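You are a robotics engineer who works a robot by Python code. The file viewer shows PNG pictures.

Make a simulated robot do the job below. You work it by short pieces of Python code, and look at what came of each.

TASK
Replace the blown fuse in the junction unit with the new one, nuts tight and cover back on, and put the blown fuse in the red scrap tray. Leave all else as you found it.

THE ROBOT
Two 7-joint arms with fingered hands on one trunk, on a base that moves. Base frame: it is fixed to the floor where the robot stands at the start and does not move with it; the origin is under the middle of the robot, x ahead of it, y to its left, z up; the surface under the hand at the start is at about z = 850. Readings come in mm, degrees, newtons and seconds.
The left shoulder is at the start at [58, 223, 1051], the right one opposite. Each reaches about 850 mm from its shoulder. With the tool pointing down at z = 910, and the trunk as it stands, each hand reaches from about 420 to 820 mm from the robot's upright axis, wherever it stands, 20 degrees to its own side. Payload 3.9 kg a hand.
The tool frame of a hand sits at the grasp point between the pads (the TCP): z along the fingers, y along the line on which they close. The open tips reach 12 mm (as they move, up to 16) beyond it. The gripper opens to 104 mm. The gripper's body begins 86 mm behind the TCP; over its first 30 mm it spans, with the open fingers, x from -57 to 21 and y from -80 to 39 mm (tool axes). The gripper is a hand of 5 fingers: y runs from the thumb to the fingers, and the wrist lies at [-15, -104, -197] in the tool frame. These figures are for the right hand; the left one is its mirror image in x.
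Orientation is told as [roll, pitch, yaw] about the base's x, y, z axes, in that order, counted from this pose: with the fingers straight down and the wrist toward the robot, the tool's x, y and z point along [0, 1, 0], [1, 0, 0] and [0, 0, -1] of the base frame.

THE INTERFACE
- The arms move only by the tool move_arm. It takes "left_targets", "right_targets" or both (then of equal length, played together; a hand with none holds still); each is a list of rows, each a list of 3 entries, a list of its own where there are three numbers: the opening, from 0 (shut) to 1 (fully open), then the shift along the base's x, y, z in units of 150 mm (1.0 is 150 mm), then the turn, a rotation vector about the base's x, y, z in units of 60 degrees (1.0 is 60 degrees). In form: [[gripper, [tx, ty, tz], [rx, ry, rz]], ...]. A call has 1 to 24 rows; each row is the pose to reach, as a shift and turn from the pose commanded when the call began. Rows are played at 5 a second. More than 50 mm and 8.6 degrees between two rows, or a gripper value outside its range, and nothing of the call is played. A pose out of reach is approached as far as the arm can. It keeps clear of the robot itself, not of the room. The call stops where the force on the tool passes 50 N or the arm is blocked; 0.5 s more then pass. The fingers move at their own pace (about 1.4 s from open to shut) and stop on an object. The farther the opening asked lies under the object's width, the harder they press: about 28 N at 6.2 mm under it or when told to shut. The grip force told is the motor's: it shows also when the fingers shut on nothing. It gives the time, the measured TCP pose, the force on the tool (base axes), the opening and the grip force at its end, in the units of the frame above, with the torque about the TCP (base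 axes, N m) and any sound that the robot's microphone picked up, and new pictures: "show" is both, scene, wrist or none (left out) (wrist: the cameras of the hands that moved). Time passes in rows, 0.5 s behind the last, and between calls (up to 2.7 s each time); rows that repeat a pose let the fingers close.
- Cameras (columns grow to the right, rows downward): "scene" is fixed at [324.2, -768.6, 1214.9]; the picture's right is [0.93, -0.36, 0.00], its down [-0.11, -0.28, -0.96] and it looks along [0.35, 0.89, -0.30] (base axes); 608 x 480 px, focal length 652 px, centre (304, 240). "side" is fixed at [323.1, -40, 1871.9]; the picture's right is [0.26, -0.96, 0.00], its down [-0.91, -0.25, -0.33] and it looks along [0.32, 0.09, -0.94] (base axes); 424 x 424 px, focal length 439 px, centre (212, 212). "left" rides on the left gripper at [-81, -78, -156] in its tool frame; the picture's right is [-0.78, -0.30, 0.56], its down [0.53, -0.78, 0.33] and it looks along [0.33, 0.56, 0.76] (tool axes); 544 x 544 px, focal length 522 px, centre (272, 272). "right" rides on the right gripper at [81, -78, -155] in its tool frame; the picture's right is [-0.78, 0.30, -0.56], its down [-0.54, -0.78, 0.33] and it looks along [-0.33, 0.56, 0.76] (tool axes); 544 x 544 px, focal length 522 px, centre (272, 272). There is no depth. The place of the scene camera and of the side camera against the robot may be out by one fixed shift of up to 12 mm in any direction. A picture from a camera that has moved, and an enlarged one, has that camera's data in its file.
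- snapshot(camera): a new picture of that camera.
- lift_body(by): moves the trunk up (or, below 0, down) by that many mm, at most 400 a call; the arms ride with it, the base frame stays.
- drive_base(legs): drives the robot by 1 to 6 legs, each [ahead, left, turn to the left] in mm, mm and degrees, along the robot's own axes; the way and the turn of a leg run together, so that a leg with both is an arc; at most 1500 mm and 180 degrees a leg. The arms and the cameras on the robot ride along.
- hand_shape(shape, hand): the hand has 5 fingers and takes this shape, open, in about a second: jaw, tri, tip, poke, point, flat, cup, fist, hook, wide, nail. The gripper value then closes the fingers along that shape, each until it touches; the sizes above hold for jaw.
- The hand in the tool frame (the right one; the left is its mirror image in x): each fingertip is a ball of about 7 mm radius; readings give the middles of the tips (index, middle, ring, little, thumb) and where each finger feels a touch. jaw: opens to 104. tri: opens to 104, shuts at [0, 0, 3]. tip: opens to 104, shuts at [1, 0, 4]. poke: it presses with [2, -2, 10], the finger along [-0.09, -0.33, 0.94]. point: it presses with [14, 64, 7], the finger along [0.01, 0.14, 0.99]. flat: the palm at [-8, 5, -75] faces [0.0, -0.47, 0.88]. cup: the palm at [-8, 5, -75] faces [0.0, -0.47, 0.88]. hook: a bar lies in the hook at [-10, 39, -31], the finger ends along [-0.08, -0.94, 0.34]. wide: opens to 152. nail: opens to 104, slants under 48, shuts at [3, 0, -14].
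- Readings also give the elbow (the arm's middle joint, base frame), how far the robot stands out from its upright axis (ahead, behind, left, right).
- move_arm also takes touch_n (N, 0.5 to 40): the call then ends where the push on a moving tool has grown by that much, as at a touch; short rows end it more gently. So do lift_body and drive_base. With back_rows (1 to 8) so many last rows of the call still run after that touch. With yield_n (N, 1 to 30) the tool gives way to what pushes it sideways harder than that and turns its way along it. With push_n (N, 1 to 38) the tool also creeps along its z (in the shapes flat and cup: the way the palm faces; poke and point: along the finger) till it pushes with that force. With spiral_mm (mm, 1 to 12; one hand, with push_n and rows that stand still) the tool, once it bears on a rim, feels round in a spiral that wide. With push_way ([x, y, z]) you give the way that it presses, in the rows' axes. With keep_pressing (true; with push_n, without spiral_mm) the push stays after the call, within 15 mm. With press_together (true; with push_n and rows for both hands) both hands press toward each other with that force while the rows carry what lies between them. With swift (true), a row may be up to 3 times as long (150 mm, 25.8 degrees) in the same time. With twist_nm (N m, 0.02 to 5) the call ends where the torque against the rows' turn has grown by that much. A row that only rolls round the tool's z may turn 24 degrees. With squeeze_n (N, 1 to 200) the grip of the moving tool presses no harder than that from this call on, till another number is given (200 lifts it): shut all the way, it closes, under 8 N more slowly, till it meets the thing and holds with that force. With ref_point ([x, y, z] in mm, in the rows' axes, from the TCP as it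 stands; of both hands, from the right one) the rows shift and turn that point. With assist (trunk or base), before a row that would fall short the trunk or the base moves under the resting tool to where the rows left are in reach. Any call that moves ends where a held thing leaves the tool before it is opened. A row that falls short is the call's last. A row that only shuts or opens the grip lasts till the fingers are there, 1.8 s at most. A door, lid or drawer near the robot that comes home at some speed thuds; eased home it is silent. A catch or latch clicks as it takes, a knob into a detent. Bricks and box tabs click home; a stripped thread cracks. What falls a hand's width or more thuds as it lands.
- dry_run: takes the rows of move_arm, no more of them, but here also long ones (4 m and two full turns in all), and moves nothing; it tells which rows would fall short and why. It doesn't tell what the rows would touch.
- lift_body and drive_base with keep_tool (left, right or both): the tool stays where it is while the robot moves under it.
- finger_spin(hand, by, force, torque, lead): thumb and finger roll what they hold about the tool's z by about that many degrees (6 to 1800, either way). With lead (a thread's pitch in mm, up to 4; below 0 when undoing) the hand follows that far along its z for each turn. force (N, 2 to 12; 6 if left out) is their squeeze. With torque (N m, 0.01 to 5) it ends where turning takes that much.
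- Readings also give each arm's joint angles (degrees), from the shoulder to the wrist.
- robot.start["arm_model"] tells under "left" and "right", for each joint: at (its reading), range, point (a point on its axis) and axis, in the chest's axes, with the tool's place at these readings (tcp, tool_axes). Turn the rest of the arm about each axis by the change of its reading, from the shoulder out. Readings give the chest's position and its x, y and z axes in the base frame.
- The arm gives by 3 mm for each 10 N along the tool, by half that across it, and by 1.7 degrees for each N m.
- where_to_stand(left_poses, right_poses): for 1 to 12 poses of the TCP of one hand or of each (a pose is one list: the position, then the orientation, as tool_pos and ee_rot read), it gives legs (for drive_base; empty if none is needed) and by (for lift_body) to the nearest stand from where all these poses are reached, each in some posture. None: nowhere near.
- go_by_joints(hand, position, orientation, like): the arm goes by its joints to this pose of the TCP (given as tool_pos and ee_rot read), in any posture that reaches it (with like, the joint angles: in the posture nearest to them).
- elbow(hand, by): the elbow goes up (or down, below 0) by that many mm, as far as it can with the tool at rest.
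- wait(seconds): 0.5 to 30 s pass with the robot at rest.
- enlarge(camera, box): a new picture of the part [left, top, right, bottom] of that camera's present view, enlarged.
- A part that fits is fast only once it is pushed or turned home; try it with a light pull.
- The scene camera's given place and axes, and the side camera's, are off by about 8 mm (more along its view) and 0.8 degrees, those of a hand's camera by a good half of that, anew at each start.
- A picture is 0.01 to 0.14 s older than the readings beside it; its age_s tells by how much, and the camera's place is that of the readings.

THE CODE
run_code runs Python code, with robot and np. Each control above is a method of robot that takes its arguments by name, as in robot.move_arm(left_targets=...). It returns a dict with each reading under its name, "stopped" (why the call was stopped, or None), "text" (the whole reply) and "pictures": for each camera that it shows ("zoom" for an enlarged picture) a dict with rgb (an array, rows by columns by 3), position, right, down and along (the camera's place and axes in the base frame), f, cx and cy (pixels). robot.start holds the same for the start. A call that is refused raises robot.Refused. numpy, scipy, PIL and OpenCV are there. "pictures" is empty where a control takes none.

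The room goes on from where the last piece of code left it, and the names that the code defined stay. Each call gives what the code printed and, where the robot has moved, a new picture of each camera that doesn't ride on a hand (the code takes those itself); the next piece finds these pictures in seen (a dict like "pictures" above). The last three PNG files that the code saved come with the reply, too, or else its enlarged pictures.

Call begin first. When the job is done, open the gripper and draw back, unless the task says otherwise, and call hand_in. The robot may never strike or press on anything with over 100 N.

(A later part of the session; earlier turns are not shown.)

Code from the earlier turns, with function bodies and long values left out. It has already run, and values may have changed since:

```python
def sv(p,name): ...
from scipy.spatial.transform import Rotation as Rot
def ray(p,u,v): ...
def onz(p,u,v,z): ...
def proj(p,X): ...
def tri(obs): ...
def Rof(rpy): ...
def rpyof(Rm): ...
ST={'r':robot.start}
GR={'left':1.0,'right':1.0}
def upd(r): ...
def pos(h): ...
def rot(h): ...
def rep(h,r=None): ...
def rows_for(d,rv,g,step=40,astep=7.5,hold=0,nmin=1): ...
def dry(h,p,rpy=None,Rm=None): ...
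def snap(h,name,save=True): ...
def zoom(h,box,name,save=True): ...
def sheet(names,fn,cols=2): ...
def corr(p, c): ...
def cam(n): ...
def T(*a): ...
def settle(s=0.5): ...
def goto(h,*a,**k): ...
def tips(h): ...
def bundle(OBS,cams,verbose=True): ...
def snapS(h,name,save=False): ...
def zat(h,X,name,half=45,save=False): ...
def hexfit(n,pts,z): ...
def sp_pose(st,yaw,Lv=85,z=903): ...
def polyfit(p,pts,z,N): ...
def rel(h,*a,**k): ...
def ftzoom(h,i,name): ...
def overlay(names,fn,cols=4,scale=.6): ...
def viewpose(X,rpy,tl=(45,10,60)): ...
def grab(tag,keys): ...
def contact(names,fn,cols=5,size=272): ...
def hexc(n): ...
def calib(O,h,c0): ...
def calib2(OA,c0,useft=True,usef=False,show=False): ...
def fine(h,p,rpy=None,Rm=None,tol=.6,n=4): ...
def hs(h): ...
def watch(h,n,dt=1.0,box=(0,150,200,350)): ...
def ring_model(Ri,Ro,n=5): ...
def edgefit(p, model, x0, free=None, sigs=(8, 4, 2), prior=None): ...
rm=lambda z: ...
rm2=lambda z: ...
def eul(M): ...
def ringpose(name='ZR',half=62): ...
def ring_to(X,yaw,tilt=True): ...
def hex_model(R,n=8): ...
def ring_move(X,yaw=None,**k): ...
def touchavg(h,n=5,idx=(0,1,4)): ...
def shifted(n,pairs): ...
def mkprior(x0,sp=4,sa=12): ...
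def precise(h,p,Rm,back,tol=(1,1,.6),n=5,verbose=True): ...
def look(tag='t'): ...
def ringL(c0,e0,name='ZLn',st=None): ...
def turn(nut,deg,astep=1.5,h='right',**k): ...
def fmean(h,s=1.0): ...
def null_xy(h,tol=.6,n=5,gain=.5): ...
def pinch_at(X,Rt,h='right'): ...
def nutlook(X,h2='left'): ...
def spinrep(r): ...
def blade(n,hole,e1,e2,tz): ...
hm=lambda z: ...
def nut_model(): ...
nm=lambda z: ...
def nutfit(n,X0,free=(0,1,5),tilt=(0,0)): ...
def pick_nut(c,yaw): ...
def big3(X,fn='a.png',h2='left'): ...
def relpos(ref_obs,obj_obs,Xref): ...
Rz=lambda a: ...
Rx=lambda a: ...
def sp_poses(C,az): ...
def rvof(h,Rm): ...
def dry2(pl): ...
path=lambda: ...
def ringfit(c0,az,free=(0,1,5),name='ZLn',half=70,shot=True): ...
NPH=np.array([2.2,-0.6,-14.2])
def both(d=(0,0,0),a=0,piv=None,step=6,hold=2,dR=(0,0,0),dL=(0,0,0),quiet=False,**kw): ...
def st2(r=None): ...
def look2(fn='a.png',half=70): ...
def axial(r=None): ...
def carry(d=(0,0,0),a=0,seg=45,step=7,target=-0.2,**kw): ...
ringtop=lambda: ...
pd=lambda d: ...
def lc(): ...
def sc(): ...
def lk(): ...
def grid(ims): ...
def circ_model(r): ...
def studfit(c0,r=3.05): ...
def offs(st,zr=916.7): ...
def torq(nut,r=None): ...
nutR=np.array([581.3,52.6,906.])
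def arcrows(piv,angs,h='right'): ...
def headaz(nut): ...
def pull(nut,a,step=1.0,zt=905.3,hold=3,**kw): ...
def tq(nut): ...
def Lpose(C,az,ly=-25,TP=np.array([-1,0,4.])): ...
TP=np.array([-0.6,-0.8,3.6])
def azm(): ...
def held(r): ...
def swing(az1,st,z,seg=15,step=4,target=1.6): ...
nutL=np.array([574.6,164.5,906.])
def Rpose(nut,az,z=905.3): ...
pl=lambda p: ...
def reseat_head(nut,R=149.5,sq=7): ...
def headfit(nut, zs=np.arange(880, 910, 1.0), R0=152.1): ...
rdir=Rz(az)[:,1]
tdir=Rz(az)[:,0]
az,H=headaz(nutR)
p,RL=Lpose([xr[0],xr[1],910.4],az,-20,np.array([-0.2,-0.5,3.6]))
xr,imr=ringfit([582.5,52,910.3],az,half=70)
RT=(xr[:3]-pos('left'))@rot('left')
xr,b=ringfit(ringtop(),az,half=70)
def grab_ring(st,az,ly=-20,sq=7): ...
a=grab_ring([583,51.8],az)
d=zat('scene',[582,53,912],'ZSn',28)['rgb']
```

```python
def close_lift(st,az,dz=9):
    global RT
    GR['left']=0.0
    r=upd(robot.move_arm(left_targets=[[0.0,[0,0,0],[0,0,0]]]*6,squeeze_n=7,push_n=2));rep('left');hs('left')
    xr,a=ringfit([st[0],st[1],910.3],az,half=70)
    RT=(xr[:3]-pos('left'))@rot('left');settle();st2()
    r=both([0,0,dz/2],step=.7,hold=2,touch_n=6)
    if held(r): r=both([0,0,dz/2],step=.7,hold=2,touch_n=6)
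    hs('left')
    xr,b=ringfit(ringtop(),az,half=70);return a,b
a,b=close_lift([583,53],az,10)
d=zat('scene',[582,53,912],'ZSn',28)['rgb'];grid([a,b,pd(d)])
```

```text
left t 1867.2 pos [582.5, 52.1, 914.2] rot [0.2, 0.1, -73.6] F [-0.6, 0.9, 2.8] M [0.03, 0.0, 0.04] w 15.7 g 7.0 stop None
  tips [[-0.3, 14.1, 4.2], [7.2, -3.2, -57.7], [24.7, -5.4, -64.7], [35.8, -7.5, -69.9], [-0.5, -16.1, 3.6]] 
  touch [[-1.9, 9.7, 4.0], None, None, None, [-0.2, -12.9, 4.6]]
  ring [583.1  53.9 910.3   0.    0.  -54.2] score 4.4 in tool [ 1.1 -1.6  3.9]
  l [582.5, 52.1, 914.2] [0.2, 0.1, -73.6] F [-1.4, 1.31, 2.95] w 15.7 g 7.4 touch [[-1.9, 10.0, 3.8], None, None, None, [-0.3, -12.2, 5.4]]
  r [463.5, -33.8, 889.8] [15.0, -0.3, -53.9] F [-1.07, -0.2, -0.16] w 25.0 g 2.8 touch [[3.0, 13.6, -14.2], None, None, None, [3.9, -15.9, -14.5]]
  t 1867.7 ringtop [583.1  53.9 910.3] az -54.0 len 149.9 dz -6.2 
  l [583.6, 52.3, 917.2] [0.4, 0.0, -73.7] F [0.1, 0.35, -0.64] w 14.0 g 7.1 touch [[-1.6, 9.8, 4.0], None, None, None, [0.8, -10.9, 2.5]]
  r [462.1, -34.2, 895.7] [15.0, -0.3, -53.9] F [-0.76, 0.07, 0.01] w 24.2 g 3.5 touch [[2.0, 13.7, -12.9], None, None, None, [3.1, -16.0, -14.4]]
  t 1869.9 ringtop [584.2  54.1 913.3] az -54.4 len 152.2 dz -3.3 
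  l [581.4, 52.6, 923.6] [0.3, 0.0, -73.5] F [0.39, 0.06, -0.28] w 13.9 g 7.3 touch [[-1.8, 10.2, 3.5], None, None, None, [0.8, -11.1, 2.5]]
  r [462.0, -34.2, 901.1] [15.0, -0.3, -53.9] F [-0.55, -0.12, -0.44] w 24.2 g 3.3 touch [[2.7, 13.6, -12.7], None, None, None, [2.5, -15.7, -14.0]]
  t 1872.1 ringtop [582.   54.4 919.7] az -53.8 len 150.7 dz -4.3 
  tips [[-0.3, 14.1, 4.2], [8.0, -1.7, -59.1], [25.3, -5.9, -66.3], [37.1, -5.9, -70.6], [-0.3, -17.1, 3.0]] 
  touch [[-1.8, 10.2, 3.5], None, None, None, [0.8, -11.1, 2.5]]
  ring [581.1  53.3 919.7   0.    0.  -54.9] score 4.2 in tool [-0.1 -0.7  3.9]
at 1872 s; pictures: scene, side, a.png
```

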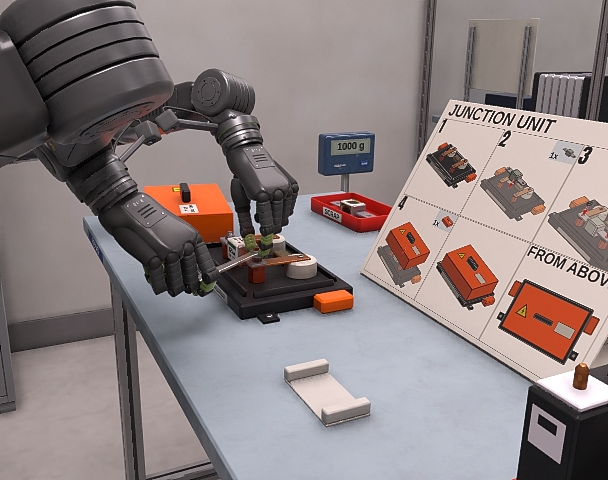

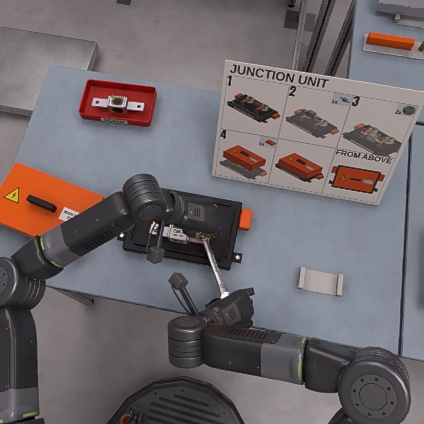

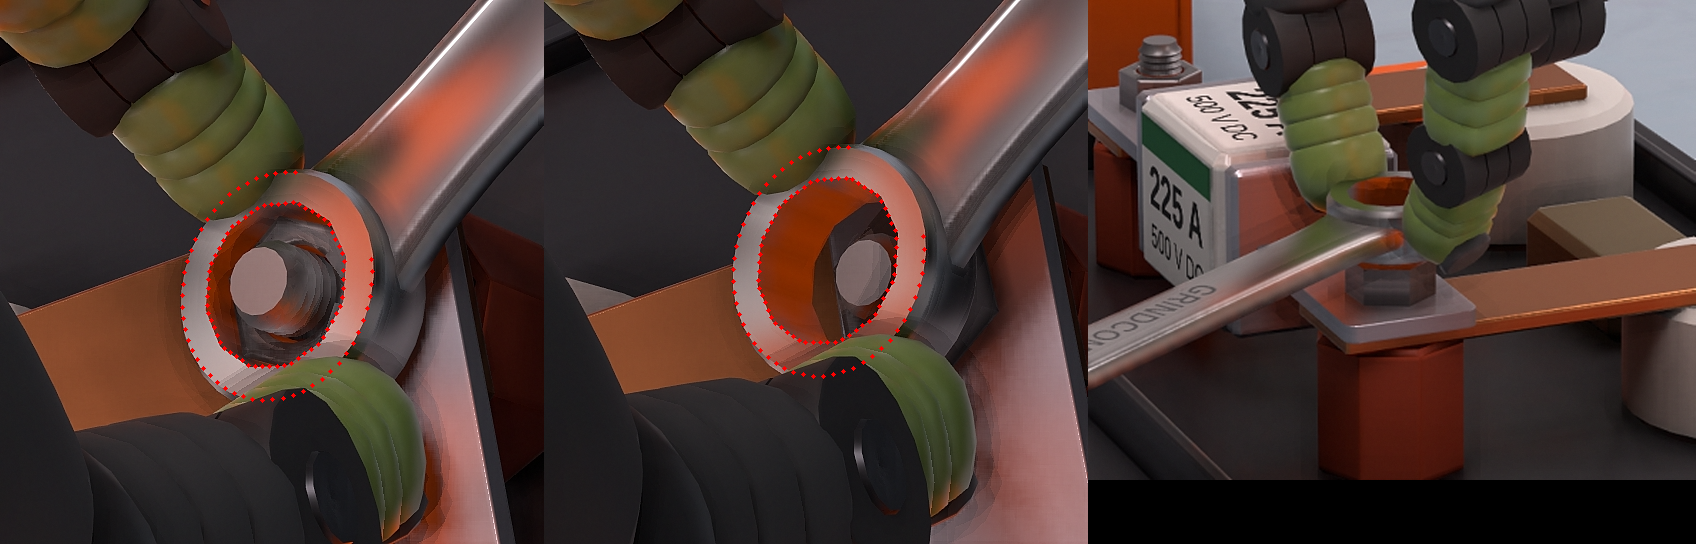

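```python
import re
RT=np.array([0.3,-1.0,3.9])
def tryarc(dx,dy,hd=0,a0=-50,a1=-175):
    azs=np.arange(a0,a1-1,-7.5);L=[];R_=[]
    n=Rz(-hd)@(nutL-np.array([dx,dy,0]))
    for a in azs:
        p,RR_=Rpose(n,a-hd);R_.append([0.0,list((p-pos('right'))/150),list(rvof('right',RR_)/60)])
        p,RL_=Lpose([n[0],n[1],912],a-hd,-20,TP);L.append([0.0,list((p-pos('left'))/150),list(rvof('left',RL_)/60)])
    t=robot.dry_run(left_targets=L,right_targets=R_)['text'];out=[]
    for ln in t.split('\n'):
        m=re.match(r'(\w+) hand would fall short: row ([\d, ]+) \((.{0,60})',ln)
        if m: k=[int(x) for x in m.group(2).replace(' ','').split(',') if x];out.append((m.group(1),[float(azs[i-1]) for i in k][:3],m.group(3)))
    print(dx,dy,hd,out)
for c in [(0,0,0),(0,150,0),(0,250,0),(75,150,0),(75,250,0),(120,200,0),(120,300,0),(75,300,-15),(120,350,-20),(120,420,-30)]:
    try: tryarc(*c)
    except Exception as e: print(c,str(e)[:150])
```

```text
0 0 0 [('left', [-125.0, -132.5, -140.0], 'row 11: the arm would meet the other arm; short by 0.0 mm an'), ('right', [-80.0, -87.5, -95.0], "row 5: the arm would meet the robot's body; short by 6.0 mm ")]
0 150 0 [('left', [-110.0, -132.5, -140.0], 'row 9: the arm would meet the other arm; short by 0.0 mm and'), ('right', [-110.0, -125.0, -132.5], 'row 9: the arm would meet the other arm; short by 11.0 mm an')]
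0 250 0 [('left', [-110.0, -117.5, -125.0], 'row 9: joint 4 at its end (1 is at the shoulder); short by 1'), ('right', [-147.5, -155.0, -162.5], 'row 14: joint 2, 6 at its end (1 is at the shoulder); short ')]
75 150 0 [('left', [-125.0], 'row 11: the arm would meet the other arm; short by 0.0 mm an'), ('right', [-125.0, -132.5, -140.0], "row 11: the arm would meet the robot's body; short by 11.0 m")]
75 250 0 [('left', [-125.0, -155.0, -162.5], 'row 11: the arm would meet the other arm; short by 0.0 mm an'), ('right', [-50.0, -125.0, -170.0], 'row 1: joint 4 at its end (1 is at the shoulder); short by 1')]
120 200 0 [('left', [-132.5], 'row 12: the arm would meet the other arm; short by 0.0 mm an'), ('right', [-50.0, -57.5, -132.5], 'row 1: joint 4 at its end (1 is at the shoulder); short by 2')]
120 300 0 [('left', [-132.5, -140.0, -162.5], 'row 12: the arm would meet the other arm; short by 0.0 mm an'), ('right', [-50.0, -57.5, -65.0], 'row 1: joint 4 at its end (1 is at the shoulder); short by 8')]
75 300 -15 [('right', [-147.5, -155.0, -162.5], 'row 14: joint 2, 6 at its end (1 is at the shoulder); short ')]
120 350 -20 [('left', [-147.5], 'row 14: the arm would meet the other arm; short by 0.0 mm an'), ('right', [-147.5, -162.5, -170.0], 'row 14: the arm would meet the other arm; short by 11.0 mm a')]
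120 420 -30 [('right', [-162.5, -170.0], 'row 16: joint 2, 6 at its end (1 is at the shoulder); short ')]
at 1872 s; pictures: scene, side
```

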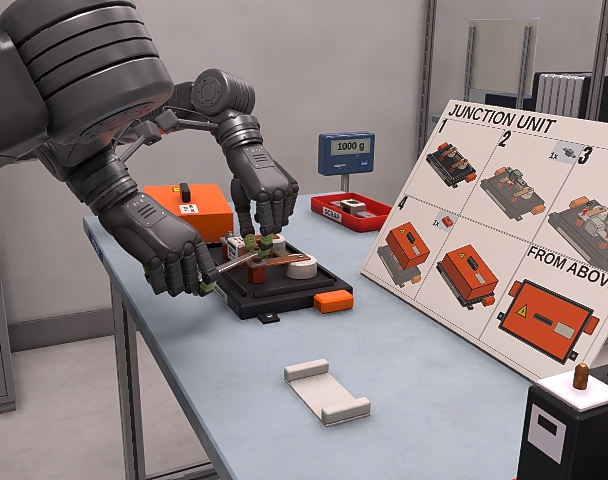

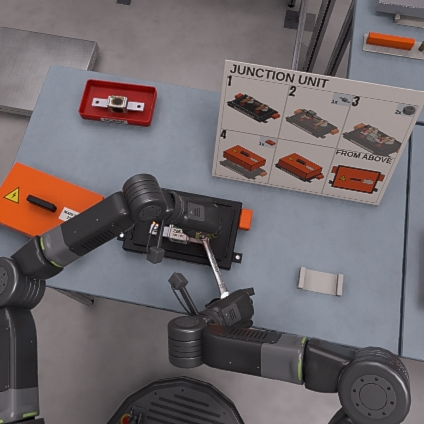

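```python
def hlen():
    H=pos('right')+rot('right')@NPH;return np.hypot(*(H-ringtop())[:2])
def carry(d=(0,0,0),a=0,seg=40,step=6,L0=None,**kw):
    d=np.array(d,float);n=max(1,int(np.ceil((np.linalg.norm(d)+abs(np.radians(a))*152)/seg)));L0=L0 or hlen()
    for i in range(n):
        c,u=axial();e=np.clip(c*0.25+(L0-hlen())*0.4,-1.5,1.5)
        r=both(d/n,a/n,step=step,hold=2,dR=-u*e,quiet=True,**kw)
        c,u=axial();t=r.get('left_touch') or [None]*5;t2=r.get('right_touch') or [None]*5
        print('   seg',i,'len %.1f axial %.1f'%(hlen(),c),'wL',r['left_grip_width'],r['left_grasp_force'],t[0],t[4],'wR',r['right_grip_width'],r['right_grasp_force'],t2[0],t2[4])
        if r['stopped'] or not held(r) or abs(c)>5: print('STOP');break
    st2();return r
L0=hlen()
r=carry([0,0,22],L0=L0)
if held(r): r=carry(np.array([518,-2,942])-ringtop(),a=-34.4-azm(),L0=L0)
look2()
```

```text
seg 0 len 150.5 axial 0.9 wL 14.3 7.3 [-1.8, 10.5, 3.5] [2.2, -10.9, 3.0] wR 24.2 3.7 [1.6, 13.9, -13.1] [3.6, -15.4, -14.4]
  l [582.4, 51.9, 945.4] [0.3, 0.0, -73.5] F [1.24, 0.2, -0.05] w 14.3 g 7.3 touch [[-1.8, 10.5, 3.5], None, None, None, [2.2, -10.9, 3.0]]
  r [462.5, -35.4, 922.4] [15.0, -0.3, -53.9] F [-1.26, 0.59, -0.26] w 24.2 g 3.7 touch [[1.6, 13.9, -13.1], None, None, None, [3.6, -15.4, -14.4]]
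  t 1873.5 ringtop [582.4  52.9 941.5] az -53.9 len 150.5 dz -4.8 
   seg 0 len 148.2 axial 1.6 wL 14.3 7.4 [-1.6, 9.8, 4.3] [1.4, -11.4, 2.6] wR 24.8 2.9 [2.8, 14.0, -12.7] [2.4, -15.5, -14.4]
   seg 1 len 151.2 axial -0.1 wL 14.4 7.3 [-2.0, 9.5, 3.9] [1.2, -10.8, 3.8] wR 25.0 3.1 [2.6, 12.7, -13.1] [3.2, -16.2, -14.8]
   seg 2 len 150.1 axial 0.9 wL 14.4 7.3 [-1.4, 9.1, 4.5] [1.9, -11.4, 3.4] wR 24.6 2.9 [3.1, 13.6, -14.0] [3.4, -15.9, -14.1]
   seg 3 len 148.5 axial 0.4 wL 14.4 7.1 [-1.9, 9.9, 3.6] [1.9, -11.2, 2.3] wR 25.1 3.0 [2.9, 13.8, -13.9] [3.3, -15.8, -15.3]
  l [517.3, -3.2, 945.5] [0.1, -0.1, -53.9] F [0.36, 0.04, -0.33] w 14.4 g 7.1 touch [[-1.9, 9.9, 3.6], None, None, None, [1.9, -11.2, 2.3]]
  r [436.1, -124.9, 922.8] [15.2, -0.4, -34.8] F [-0.62, -0.18, -0.29] w 25.1 g 3.0 touch [[2.9, 13.8, -13.9], None, None, None, [3.3, -15.8, -15.3]]
  t 1882.7 ringtop [517.   -2.2 941.6] az -33.7 len 148.5 dz -4.5
at 1883 s; pictures: scene, side, a.png
```

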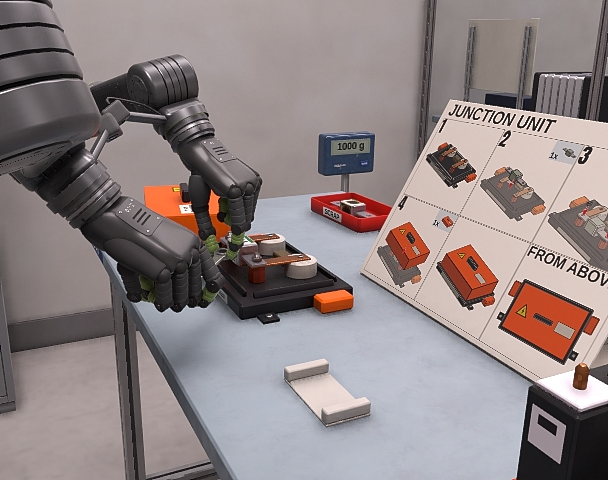

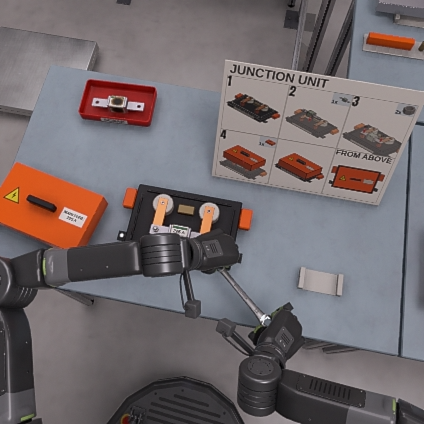

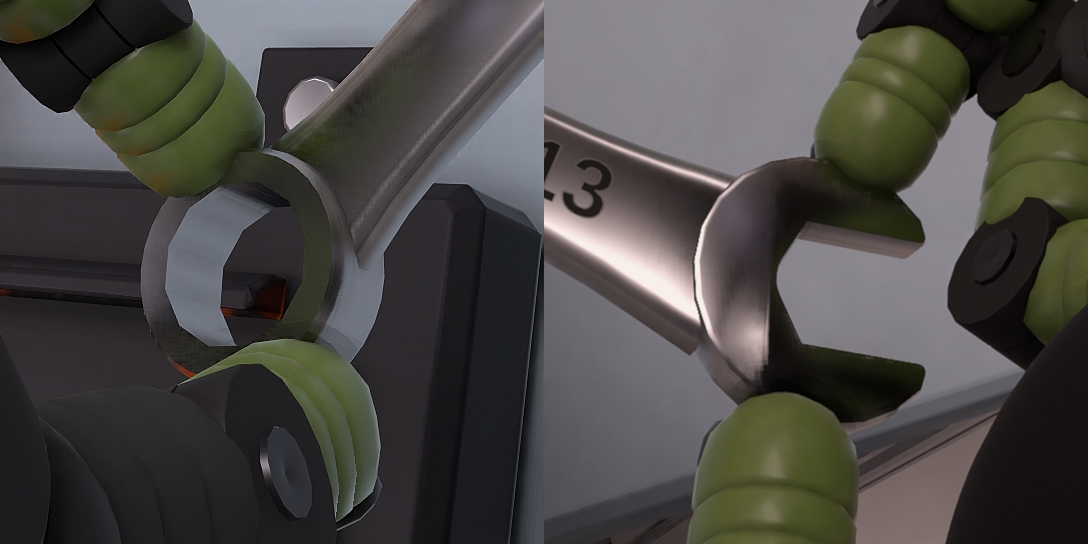

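```python
r=upd(robot.drive_base(legs=[[75,140,0],[0,0,-15],[-41,155,0]]));print(r['stopped'],r['robot x, y, heading'] if 'robot x, y, heading' in r else '');settle();st2()
C=ringtop()
zat('left',[*((C[:2]+nutL[:2])/2),922],'ZLn',80)
xn,imn=nutfit('ZLn',[574.6,164.8,908.3])
xr,imr=ringfit(C,azm(),shot=False)
b=zat('right',pos('right')+rot('right')@NPH,'ZRn',90)['rgb']
grid([imn,imr,b])
```

```text
None [78.2, 306.1, -15.0]
  l [577.9, 165.0, 945.2] [0.3, 0.1, -68.9] F [0.48, -0.24, -0.01] w 14.7 g 7.1 touch [[-1.4, 10.5, 4.4], None, None, None, [1.2, -9.8, 3.2]]
  r [464.2, 69.9, 921.6] [15.1, -0.4, -49.6] F [-0.26, 0.24, -0.38] w 25.1 g 3.0 touch [[2.6, 14.2, -13.9], None, None, None, [2.9, -16.0, -15.1]]
  t 1887.0 ringtop [577.8 166.1 941.3] az -50.0 len 150.4 dz -5.4 
ZLn nut [573.6, 165.3, 908.3, 0.0, 0.0] corner 41.1 score 4.2
  ring [577.6 165.7 941.3   0.    0.  -49. ] score 3.1 in tool [-0.  -0.8  3.9]
at 1887 s; pictures: scene, side, a.png
```

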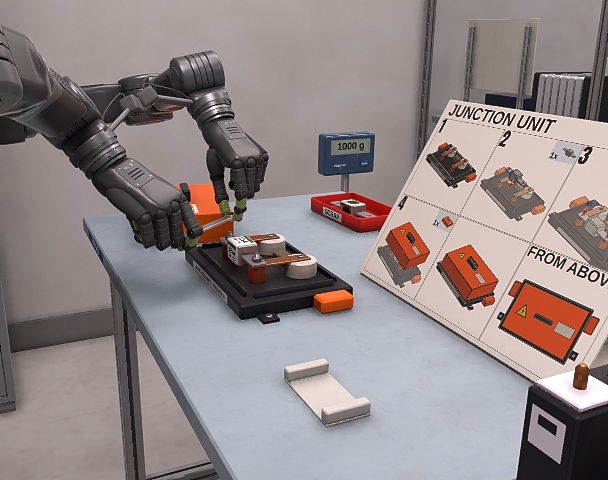

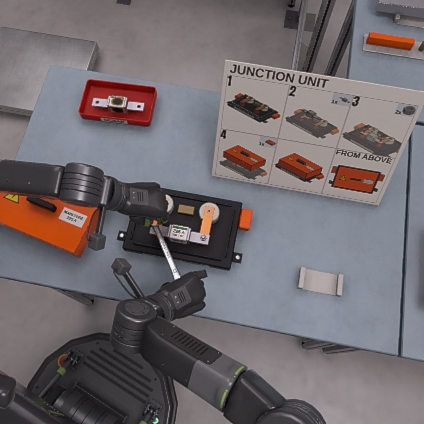

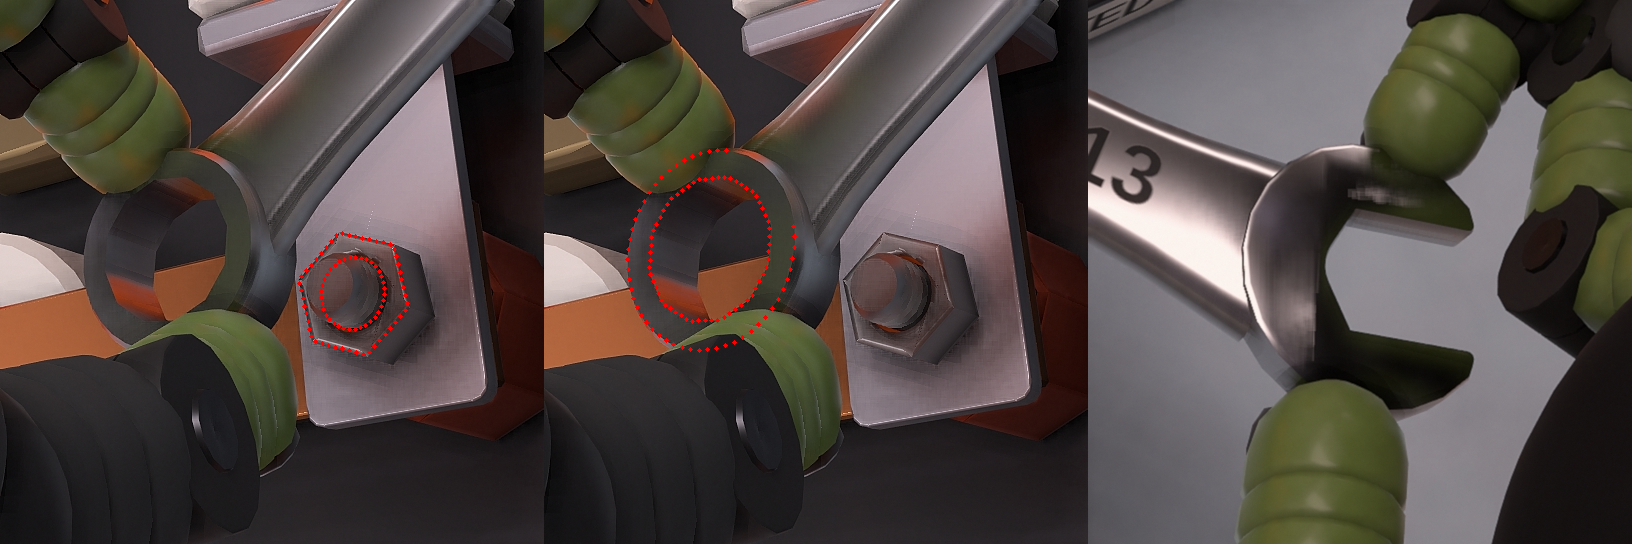

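```python
RT=np.array([0,-0.8,3.9])
def seat(st,tries=3):
    ims=[]
    for k in range(tries):
        o,im=offs(st,zr=ringtop()[2]-0.3);ims.append(im)
        if np.hypot(*o)>0.45:
            both([-o[0]*.8,-o[1]*.8,0],step=.5,hold=2,quiet=True)
            o,im=offs(st,zr=ringtop()[2]-0.3)
        z=ringtop()[2]
        r=both([0,0,910.3-z],step=.5,hold=2,touch_n=2.5)
        if ringtop()[2]<914.5 or not held(r): break
    o,im=offs(st,zr=ringtop()[2]);ims.append(im)
    return ims
r=carry(np.array([573.6,165.2,930])-ringtop(),L0=L0,step=2.5,touch_n=4)
r=carry(np.array([573.6,165.2,920])-ringtop(),L0=L0,step=1.5,touch_n=3.5)
ims=seat([573.6,165.3],1);d=zat('scene',[574,165,912],'ZSn',22)['rgb'];grid(ims+[pd(d)])
```

```text
seg 0 len 150.3 axial -0.3 wL 14.8 6.9 [-1.5, 9.5, 4.2] [2.0, -10.7, 3.4] wR 25.1 2.9 [2.8, 14.5, -14.5] [3.1, -15.5, -14.7]
  l [572.8, 164.7, 933.9] [0.3, 0.1, -68.9] F [0.45, -0.46, -0.41] w 14.8 g 6.9 touch [[-1.5, 9.5, 4.2], None, None, None, [2.0, -10.7, 3.4]]
  r [459.7, 68.5, 912.2] [15.0, -0.4, -49.6] F [0.32, 0.52, -0.36] w 25.1 g 2.9 touch [[2.8, 14.5, -14.5], None, None, None, [3.1, -15.5, -14.7]]
  t 1888.5 ringtop [572.5 165.5 930. ] az -49.6 len 150.3 dz -3.5 
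   seg 0 len 150.7 axial -0.9 wL 15.9 6.9 [-2.3, 10.2, 3.5] [1.8, -10.8, 2.5] wR 25.1 3.4 [3.0, 14.7, -13.6] [2.6, -15.3, -14.8]
  l [575.3, 164.3, 924.1] [0.3, 0.1, -68.9] F [-0.67, -1.1, -0.29] w 15.9 g 6.9 touch [[-2.3, 10.2, 3.5], None, None, None, [1.8, -10.8, 2.5]]
  r [462.0, 67.8, 902.0] [15.1, -0.4, -49.6] F [0.21, 0.65, -0.46] w 25.1 g 3.4 touch [[3.0, 14.7, -13.6], None, None, None, [2.6, -15.3, -14.8]]
  t 1890.5 ringtop [575.  165.1 920.2] az -49.6 len 150.7 dz -3.9 
  ring [576.5 164.9 919.9   0.    0.  -51.7] score 3.2 in tool [ 1.3 -0.1  4.2]
  stud [573.5 166. ] 3.1 ring-stud [ 3.  -1.1] ring yaw -51.7
  ring [573.6 163.9 919.6   0.    0.  -51. ] score 3.6 in tool [1.5 1.5 4.2]
  stud [574.1 164.1] 5.8 ring-stud [-0.5 -0.2] ring yaw -51.0
  l [572.5, 165.4, 919.0] [0.3, 0.1, -68.9] F [-1.0, 0.5, 1.7] w 13.9 g 6.6 touch [[-1.8, 10.1, 3.9], None, None, None, [1.8, -11.1, 3.1]]
  r [459.0, 68.5, 896.5] [15.0, -0.4, -49.6] F [-0.3, -0.1, -0.5] w 25.1 g 3.2 touch [[3.6, 13.5, -13.7], None, None, None, [3.2, -15.8, -14.4]]
  t 1895.2 ringtop [572.2 166.2 915.1] az -49.5 len 151.1 dz -4.3 stopped in row 13 (left hand): the force on the tool changed by as much as was asked; the commanded pose now lies on the row's line, as far along as the tool got
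  ring [573.6 165.1 915.1   0.    0.  -50. ] score 3.1 in tool [0.9 0.7 3.9]
  stud [573.7 164.9] 5.3 ring-stud [-0.   0.2] ring yaw -50.0
at 1895 s; pictures: scene, side, a.png
```

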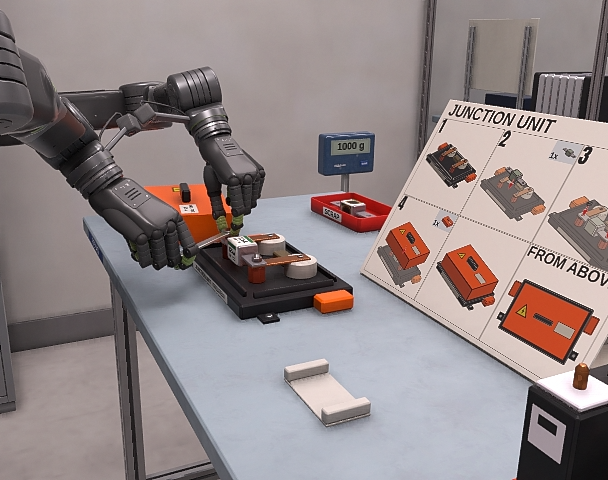

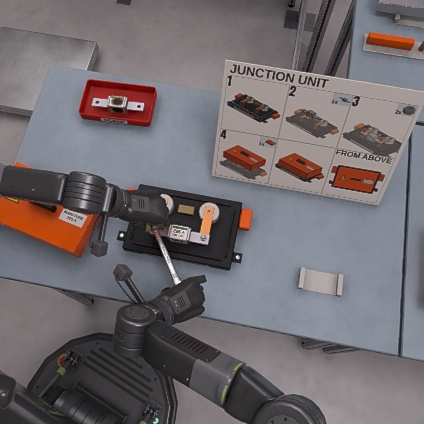

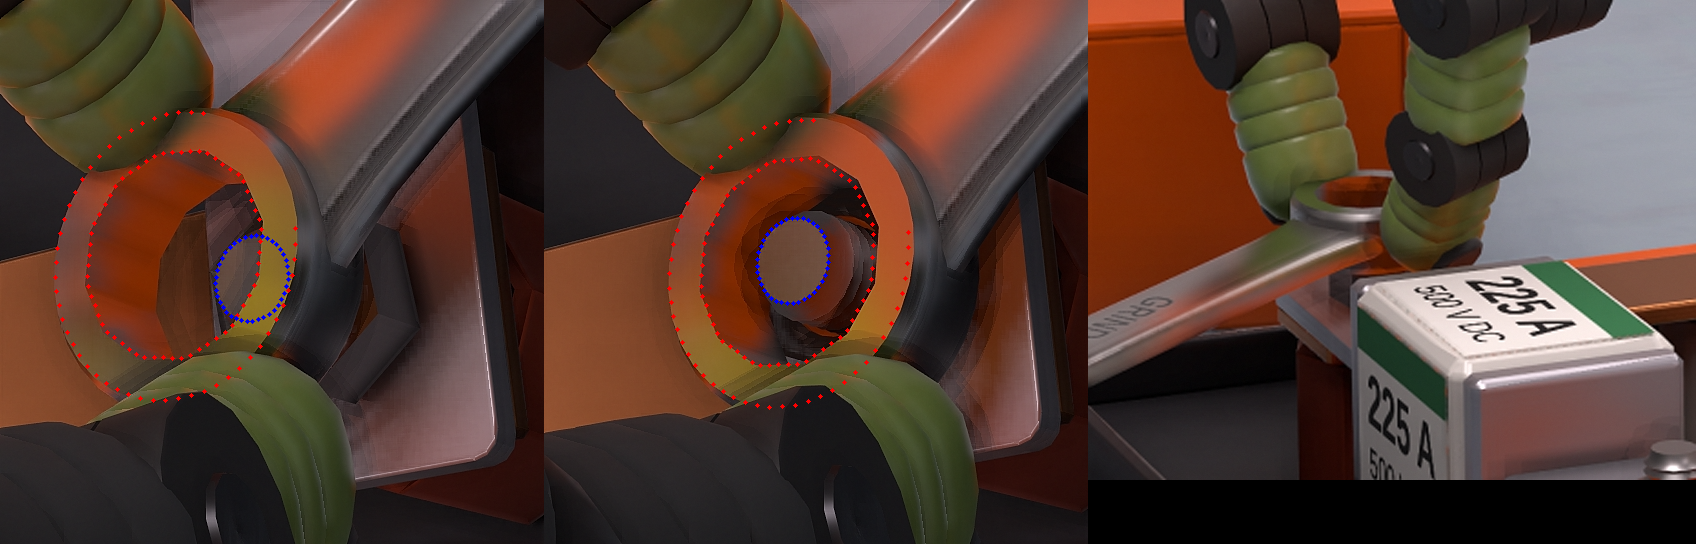

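```python
RT=np.array([0,0.3,2.5])
def seat2(st,tries=4):
    ims=[]
    for k in range(tries):
        o,im=offs(st,zr=916.7);ims.append(im)
        both([-o[0]*.8,-o[1]*.8,0.2],step=.35,hold=2,quiet=True)
        r=both([0,0,max(910.5-ringtop()[2],-4)],step=.4,hold=2,touch_n=2.5)
        if ringtop()[2]<914.8 or not held(r): break
    return ims
ims=seat2([573.8,165],2);o,im=offs([573.8,165],zr=ringtop()[2]);d=zat('scene',[574,165,912],'ZSn',22)['rgb'];grid([ims[0],im,pd(d)])
```

```text
ring [572.5 165.4 916.7   0.    0.  -50.6] score 3.6 in tool [-0.  -0.   2.3]
  stud [573.7 164.9] 5.3 ring-stud [-1.2  0.6] ring yaw -50.6
  l [573.6, 164.3, 919.5] [0.3, 0.1, -68.9] F [-0.3, 0.2, 1.9] w 13.7 g 7.8 touch [[-2.5, 10.4, 4.2], None, None, None, [1.7, -11.3, 3.4]]
  r [459.3, 67.7, 895.3] [15.1, -0.4, -49.6] F [0.0, 0.2, -0.6] w 25.1 g 3.0 touch [[2.5, 14.7, -14.2], None, None, None, [3.5, -16.6, -15.5]]
  t 1898.4 ringtop [573.7 164.  917. ] az -50.2 len 151.1 dz -7.4 stopped in row 7 (left hand): the force on the tool changed by as much as was asked; the commanded pose now lies on the row's line, as far along as the tool got
  ring [573.1 166.  916.7   0.    0.  -50.1] score 3.2 in tool [ 0.1 -1.8  2.8]
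  stud [573.3 165.7] 5.3 ring-stud [-0.2  0.3] ring yaw -50.1
  l [574.2, 164.1, 918.5] [0.3, 0.1, -68.9] F [0.8, -0.5, -0.2] w 13.5 g 6.8 touch [[-2.4, 9.3, 4.7], None, None, None, [1.0, -10.1, 2.8]]
  r [460.5, 69.4, 894.2] [15.1, -0.4, -49.6] F [0.1, -0.9, -1.0] w 25.1 g 2.9 touch [[2.8, 14.2, -14.0], None, None, None, [2.7, -15.9, -14.6]]
  t 1901.3 ringtop [574.3 163.8 916. ] az -50.6 len 149.5 dz -7.5 stopped in row 8 (left hand): the force on the tool changed by as much as was asked; the commanded pose now lies on the row's line, as far along as the tool got
  ring [572.3 165.7 916.    0.    0.  -51.2] score 3.8 in tool [-1.2 -2.2  2.5]
  stud [572.8 165.8] 5.3 ring-stud [-0.5 -0.1] ring yaw -51.2
at 1901 s; pictures: scene, side, a.png
```

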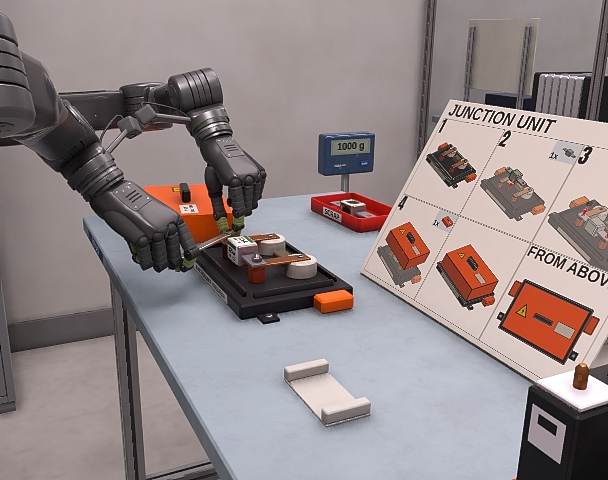

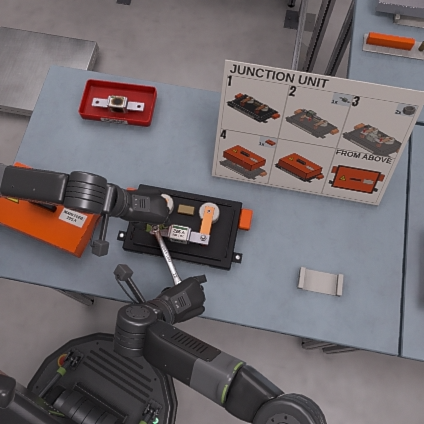

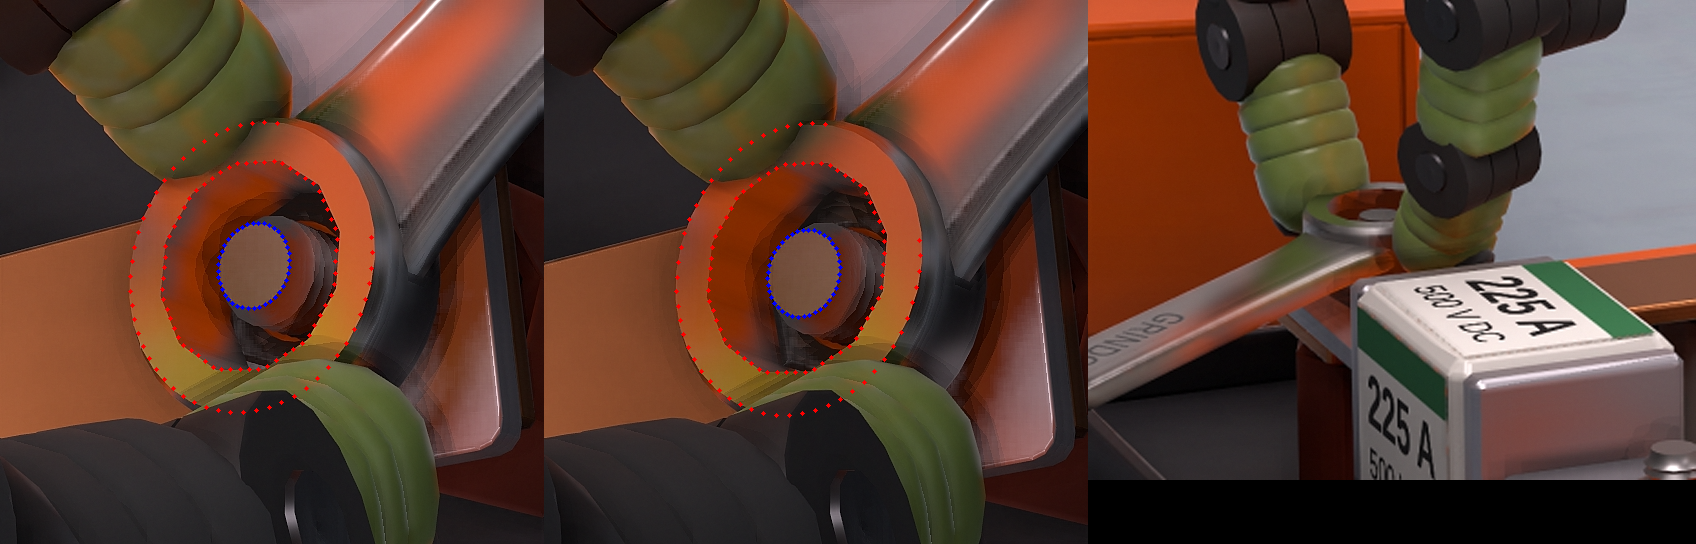

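```python
r=both([0,0,-5],dR=[0,0,2.5],step=.45,hold=2,touch_n=3)
if ringtop()[2]>912.3: r=both([0,0,-2.5],dR=[0,0,1],step=.4,hold=2,touch_n=3)
o,im=offs([573.5,165.3],zr=ringtop()[2]);d=zat('scene',[574,165,912],'ZSn',22)['rgb'];grid([im,pd(d)])
```

```text
l [572.8, 164.5, 915.0] [0.4, -0.1, -68.8] F [2.1, -1.95, 0.87] w 13.3 g 6.4 touch [[-1.8, 10.9, 5.1], None, None, None, [2.0, -10.5, 3.1]]
  r [459.4, 68.0, 891.3] [15.1, -0.4, -49.6] F [-0.34, 0.27, -0.39] w 25.1 g 2.7 touch [[3.1, 13.7, -13.6], None, None, None, [3.5, -16.0, -15.8]]
  t 1904.3 ringtop [572.9 164.2 912.5] az -50.0 len 150.4 dz -6.9 
  l [573.0, 164.2, 914.9] [0.4, 0.2, -68.9] F [1.0, -0.1, 1.2] w 13.3 g 6.9 touch [[-2.7, 10.7, 5.1], None, None, None, [1.6, -10.8, 3.3]]
  r [460.3, 68.8, 890.7] [15.1, -0.4, -49.6] F [-1.2, 0.0, -1.2] w 25.1 g 2.8 touch [[3.6, 13.6, -14.0], None, None, None, [3.4, -15.6, -15.2]]
  t 1906.4 ringtop [573.1 163.9 912.4] az -50.1 len 149.2 dz -7.4 stopped in row 8 (left hand): the force on the tool changed by as much as was asked; the commanded pose now lies on the row's line, as far along as the tool got
  ring [572.9 165.  912.4   0.    0.  -49.7] score 3.7 in tool [ 0.2 -0.7  2.5]
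  stud [573.6 164.8] 5.2 ring-stud [-0.6  0.1] ring yaw -49.7
at 1906 s; pictures: scene, side, a.png
```

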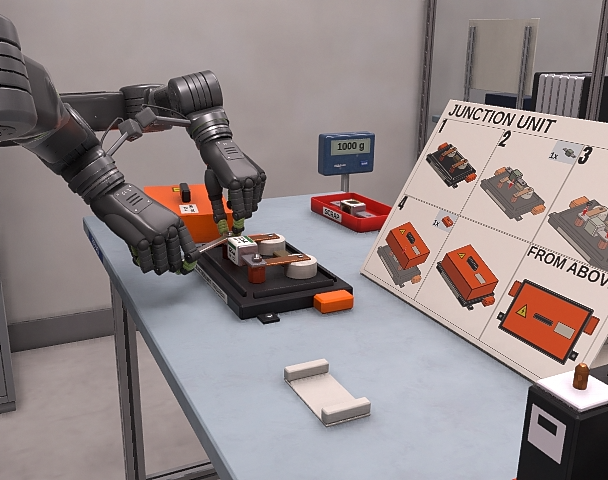

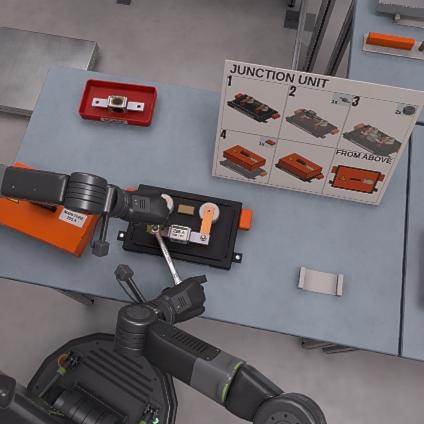

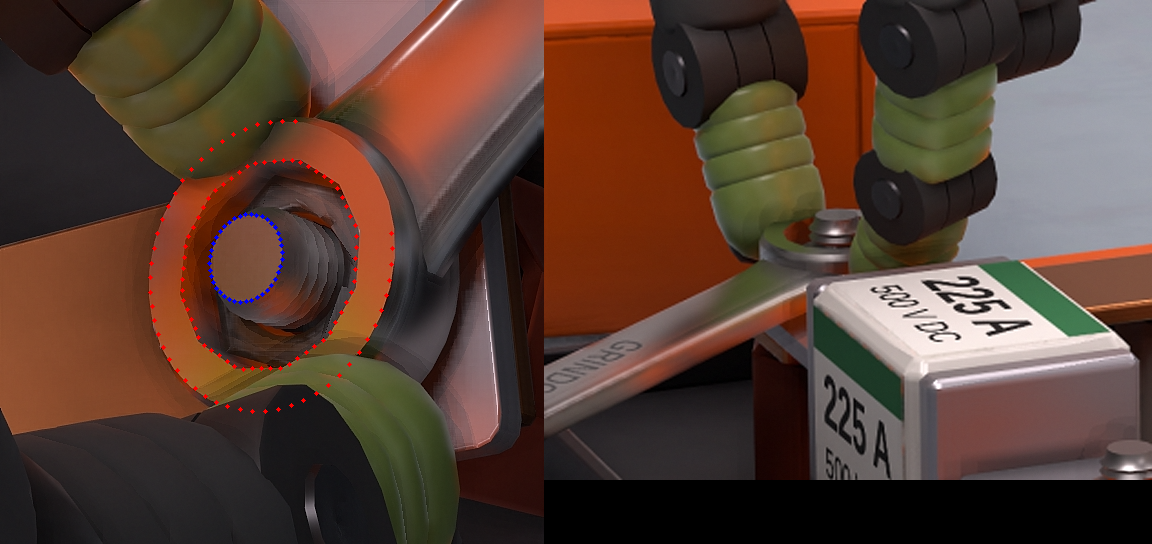

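```python
GR['left']=24/104;rel('left',[0,0,0.5],hold=4,quiet=True);rel('left',[0,0,40],step=5,hold=0)
goto('left',[640,280,975],Rm=Rof([0,0,-110]),step=15,astep=4,hold=1,touch_n=5)
nutL=np.array([573.6,165.0,906.])
def headaz(nut):
    H=pos('right')+rot('right')@NPH;d=H-nut;return (np.degrees(np.arctan2(d[1],d[0]))+90+180)%360-180,H
def pull(nut,a,step=1.0,zt=905.3,hold=3,R0=150,**kw):
    az,H=headaz(nut);r=ST['r'];F=np.array(r.get('right_mean force') or r['right_wrist_force'])@Rz(az)
    e=Rz(az)@np.array([0,np.clip(F[1]*.25+(np.hypot(*(H-nut)[:2])-R0)*.3,-1,1),np.clip((zt-H[2])*.4,-.6,.6)])
    n=max(1,int(np.ceil(abs(np.radians(a))*152/step)));p0=pos('right')
    ay=a+np.clip(az+0.5-r['right_ee_rot'][2],-2,2)*.5
    rows=[[GR['right'],list((Rz(a*f)@(H-nut)-Rz(ay*f)@(H-p0)-(p0-nut)+e*f)/150),[0,0,ay*f/60]] for f in np.arange(1,n+1)/n]
    r=upd(robot.move_arm(right_targets=rows+[rows[-1]]*hold,**kw))
    for ln in r['text'].split('\n'):
        if any(w in ln for w in('short','sound','heard','click','thud','crack')): print('  !!',ln)
    st=r['stopped']
    if st: print('  stop:',st[:90]);settle()
    M=tq(nut);return M if not st else 9
settle();tq(nutL)
for i in range(16):
    if headaz(nutL)[0]<-110: break
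    if pull(nutL,-4,step=1.5,touch_n=5)>0.95: break
a=zat('left',nutL,'ZLn',45)['rgb'];b=zat('right',pos('right')+rot('right')@NPH,'ZRn',90)['rgb'];grid([a,b])
```

```text
left t 1910.8 pos [572.7, 164.7, 955.3] rot [0.4, 0.2, -69.0] F [-0.7, 0.0, 0.0] M [0.01, 0.02, -0.04] w 22.2 g 0.1 stop None
left t 1917.2 pos [640.2, 280.4, 973.7] rot [0.0, -0.5, -110.2] F [-0.2, -0.8, 0.2] M [0.01, -0.03, 0.02] w 22.2 g 0.2 stop None
 az -50.0 M 0.11 F(t,r,z) [ 0.4 -0.8 -0.6] z 905.2 R 150.0 w 25.1 2.9 [3.2, 13.6, -14.2] [2.3, -16.0, -14.6] tipy 19.7 -21.9
 az -54.5 M 0.17 F(t,r,z) [1.2 0.1 0.2] z 905.1 R 151.0 w 25.1 3.3 [3.4, 13.7, -13.8] [3.3, -16.1, -14.8] tipy 19.7 -21.9
 az -58.0 M 0.12 F(t,r,z) [ 0.8 -0.9 -0. ] z 904.6 R 151.1 w 25.2 2.9 [2.8, 13.6, -13.3] [3.0, -15.8, -15.1] tipy 19.7 -21.9
 az -62.5 M 0.23 F(t,r,z) [ 1.2 -2.7  0.1] z 904.3 R 150.6 w 24.5 7.2 [3.2, 13.6, -14.2] [3.5, -15.2, -15.4] tipy 19.7 -20.0
 az -65.9 M 0.18 F(t,r,z) [ 1.2 -1.4  0.1] z 905.7 R 150.2 w 24.5 7.4 [3.5, 13.5, -13.9] [2.4, -15.3, -14.6] tipy 19.7 -20.0
 az -70.2 M 0.16 F(t,r,z) [1.1 0.3 0.2] z 905.0 R 150.4 w 25.5 3.3 [2.2, 13.9, -13.7] [3.2, -16.3, -13.8] tipy 19.1 -22.3
 az -74.7 M 0.21 F(t,r,z) [ 1.4 -0.9  0.4] z 905.8 R 151.5 w 23.7 3.2 [2.6, 13.1, -13.0] [3.9, -15.4, -13.8] tipy 18.9 -21.0
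 az -77.9 M 0.25 F(t,r,z) [ 1.6 -1.1  0.3] z 906.0 R 149.2 w 24.3 2.4 [2.2, 14.5, -12.8] [2.5, -15.8, -14.2] tipy 18.9 -22.2
 az -82.4 M 0.20 F(t,r,z) [ 1.4 -0.9  0.4] z 904.8 R 149.1 w 25.2 5.4 [3.3, 13.5, -14.5] [2.7, -14.5, -14.8] tipy 19.4 -20.9
 az -86.2 M 0.25 F(t,r,z) [1.7 0.7 0.4] z 905.7 R 150.8 w 24.2 3.4 [2.8, 13.9, -12.8] [2.7, -14.9, -14.2] tipy 18.7 -21.9
 az -90.6 M 0.28 F(t,r,z) [2.  0.1 0.4] z 905.6 R 150.4 w 24.2 2.7 [2.5, 14.0, -13.0] [3.1, -14.5, -14.1] tipy 18.7 -20.7
 az -94.6 M 0.25 F(t,r,z) [ 1.6 -2.1  0.8] z 905.4 R 150.4 w 24.2 6.5 [3.6, 14.5, -14.8] [2.8, -15.1, -14.0] tipy 19.7 -20.7
 az -98.2 M 0.27 F(t,r,z) [ 1.8 -1.4  0.5] z 906.8 R 150.2 w 24.1 6.9 [3.1, 14.7, -14.0] [2.9, -14.9, -15.2] tipy 19.7 -20.7
 az -102.4 M 0.32 F(t,r,z) [2.  0.2 0.9] z 905.1 R 150.6 w 24.1 7.3 [2.8, 15.0, -14.2] [3.6, -15.4, -14.1] tipy 19.7 -20.7
 az -106.3 M 0.35 F(t,r,z) [ 2.  -0.3  0.7] z 905.9 R 150.2 w 24.1 6.8 [3.4, 15.6, -14.2] [3.1, -15.5, -14.5] tipy 19.7 -20.7
 az -109.8 M 0.39 F(t,r,z) [2.3 0.2 1.4] z 903.7 R 151.6 w 24.1 6.8 [2.3, 14.9, -13.8] [2.9, -14.8, -14.5] tipy 19.7 -20.7
 az -114.1 M 0.43 F(t,r,z) [ 2.8 -1.3  0.7] z 904.2 R 149.8 w 24.3 7.0 [3.3, 14.1, -14.4] [2.7, -14.8, -14.8] tipy 19.7 -20.0
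at 1957 s; pictures: scene, side, a.png
```

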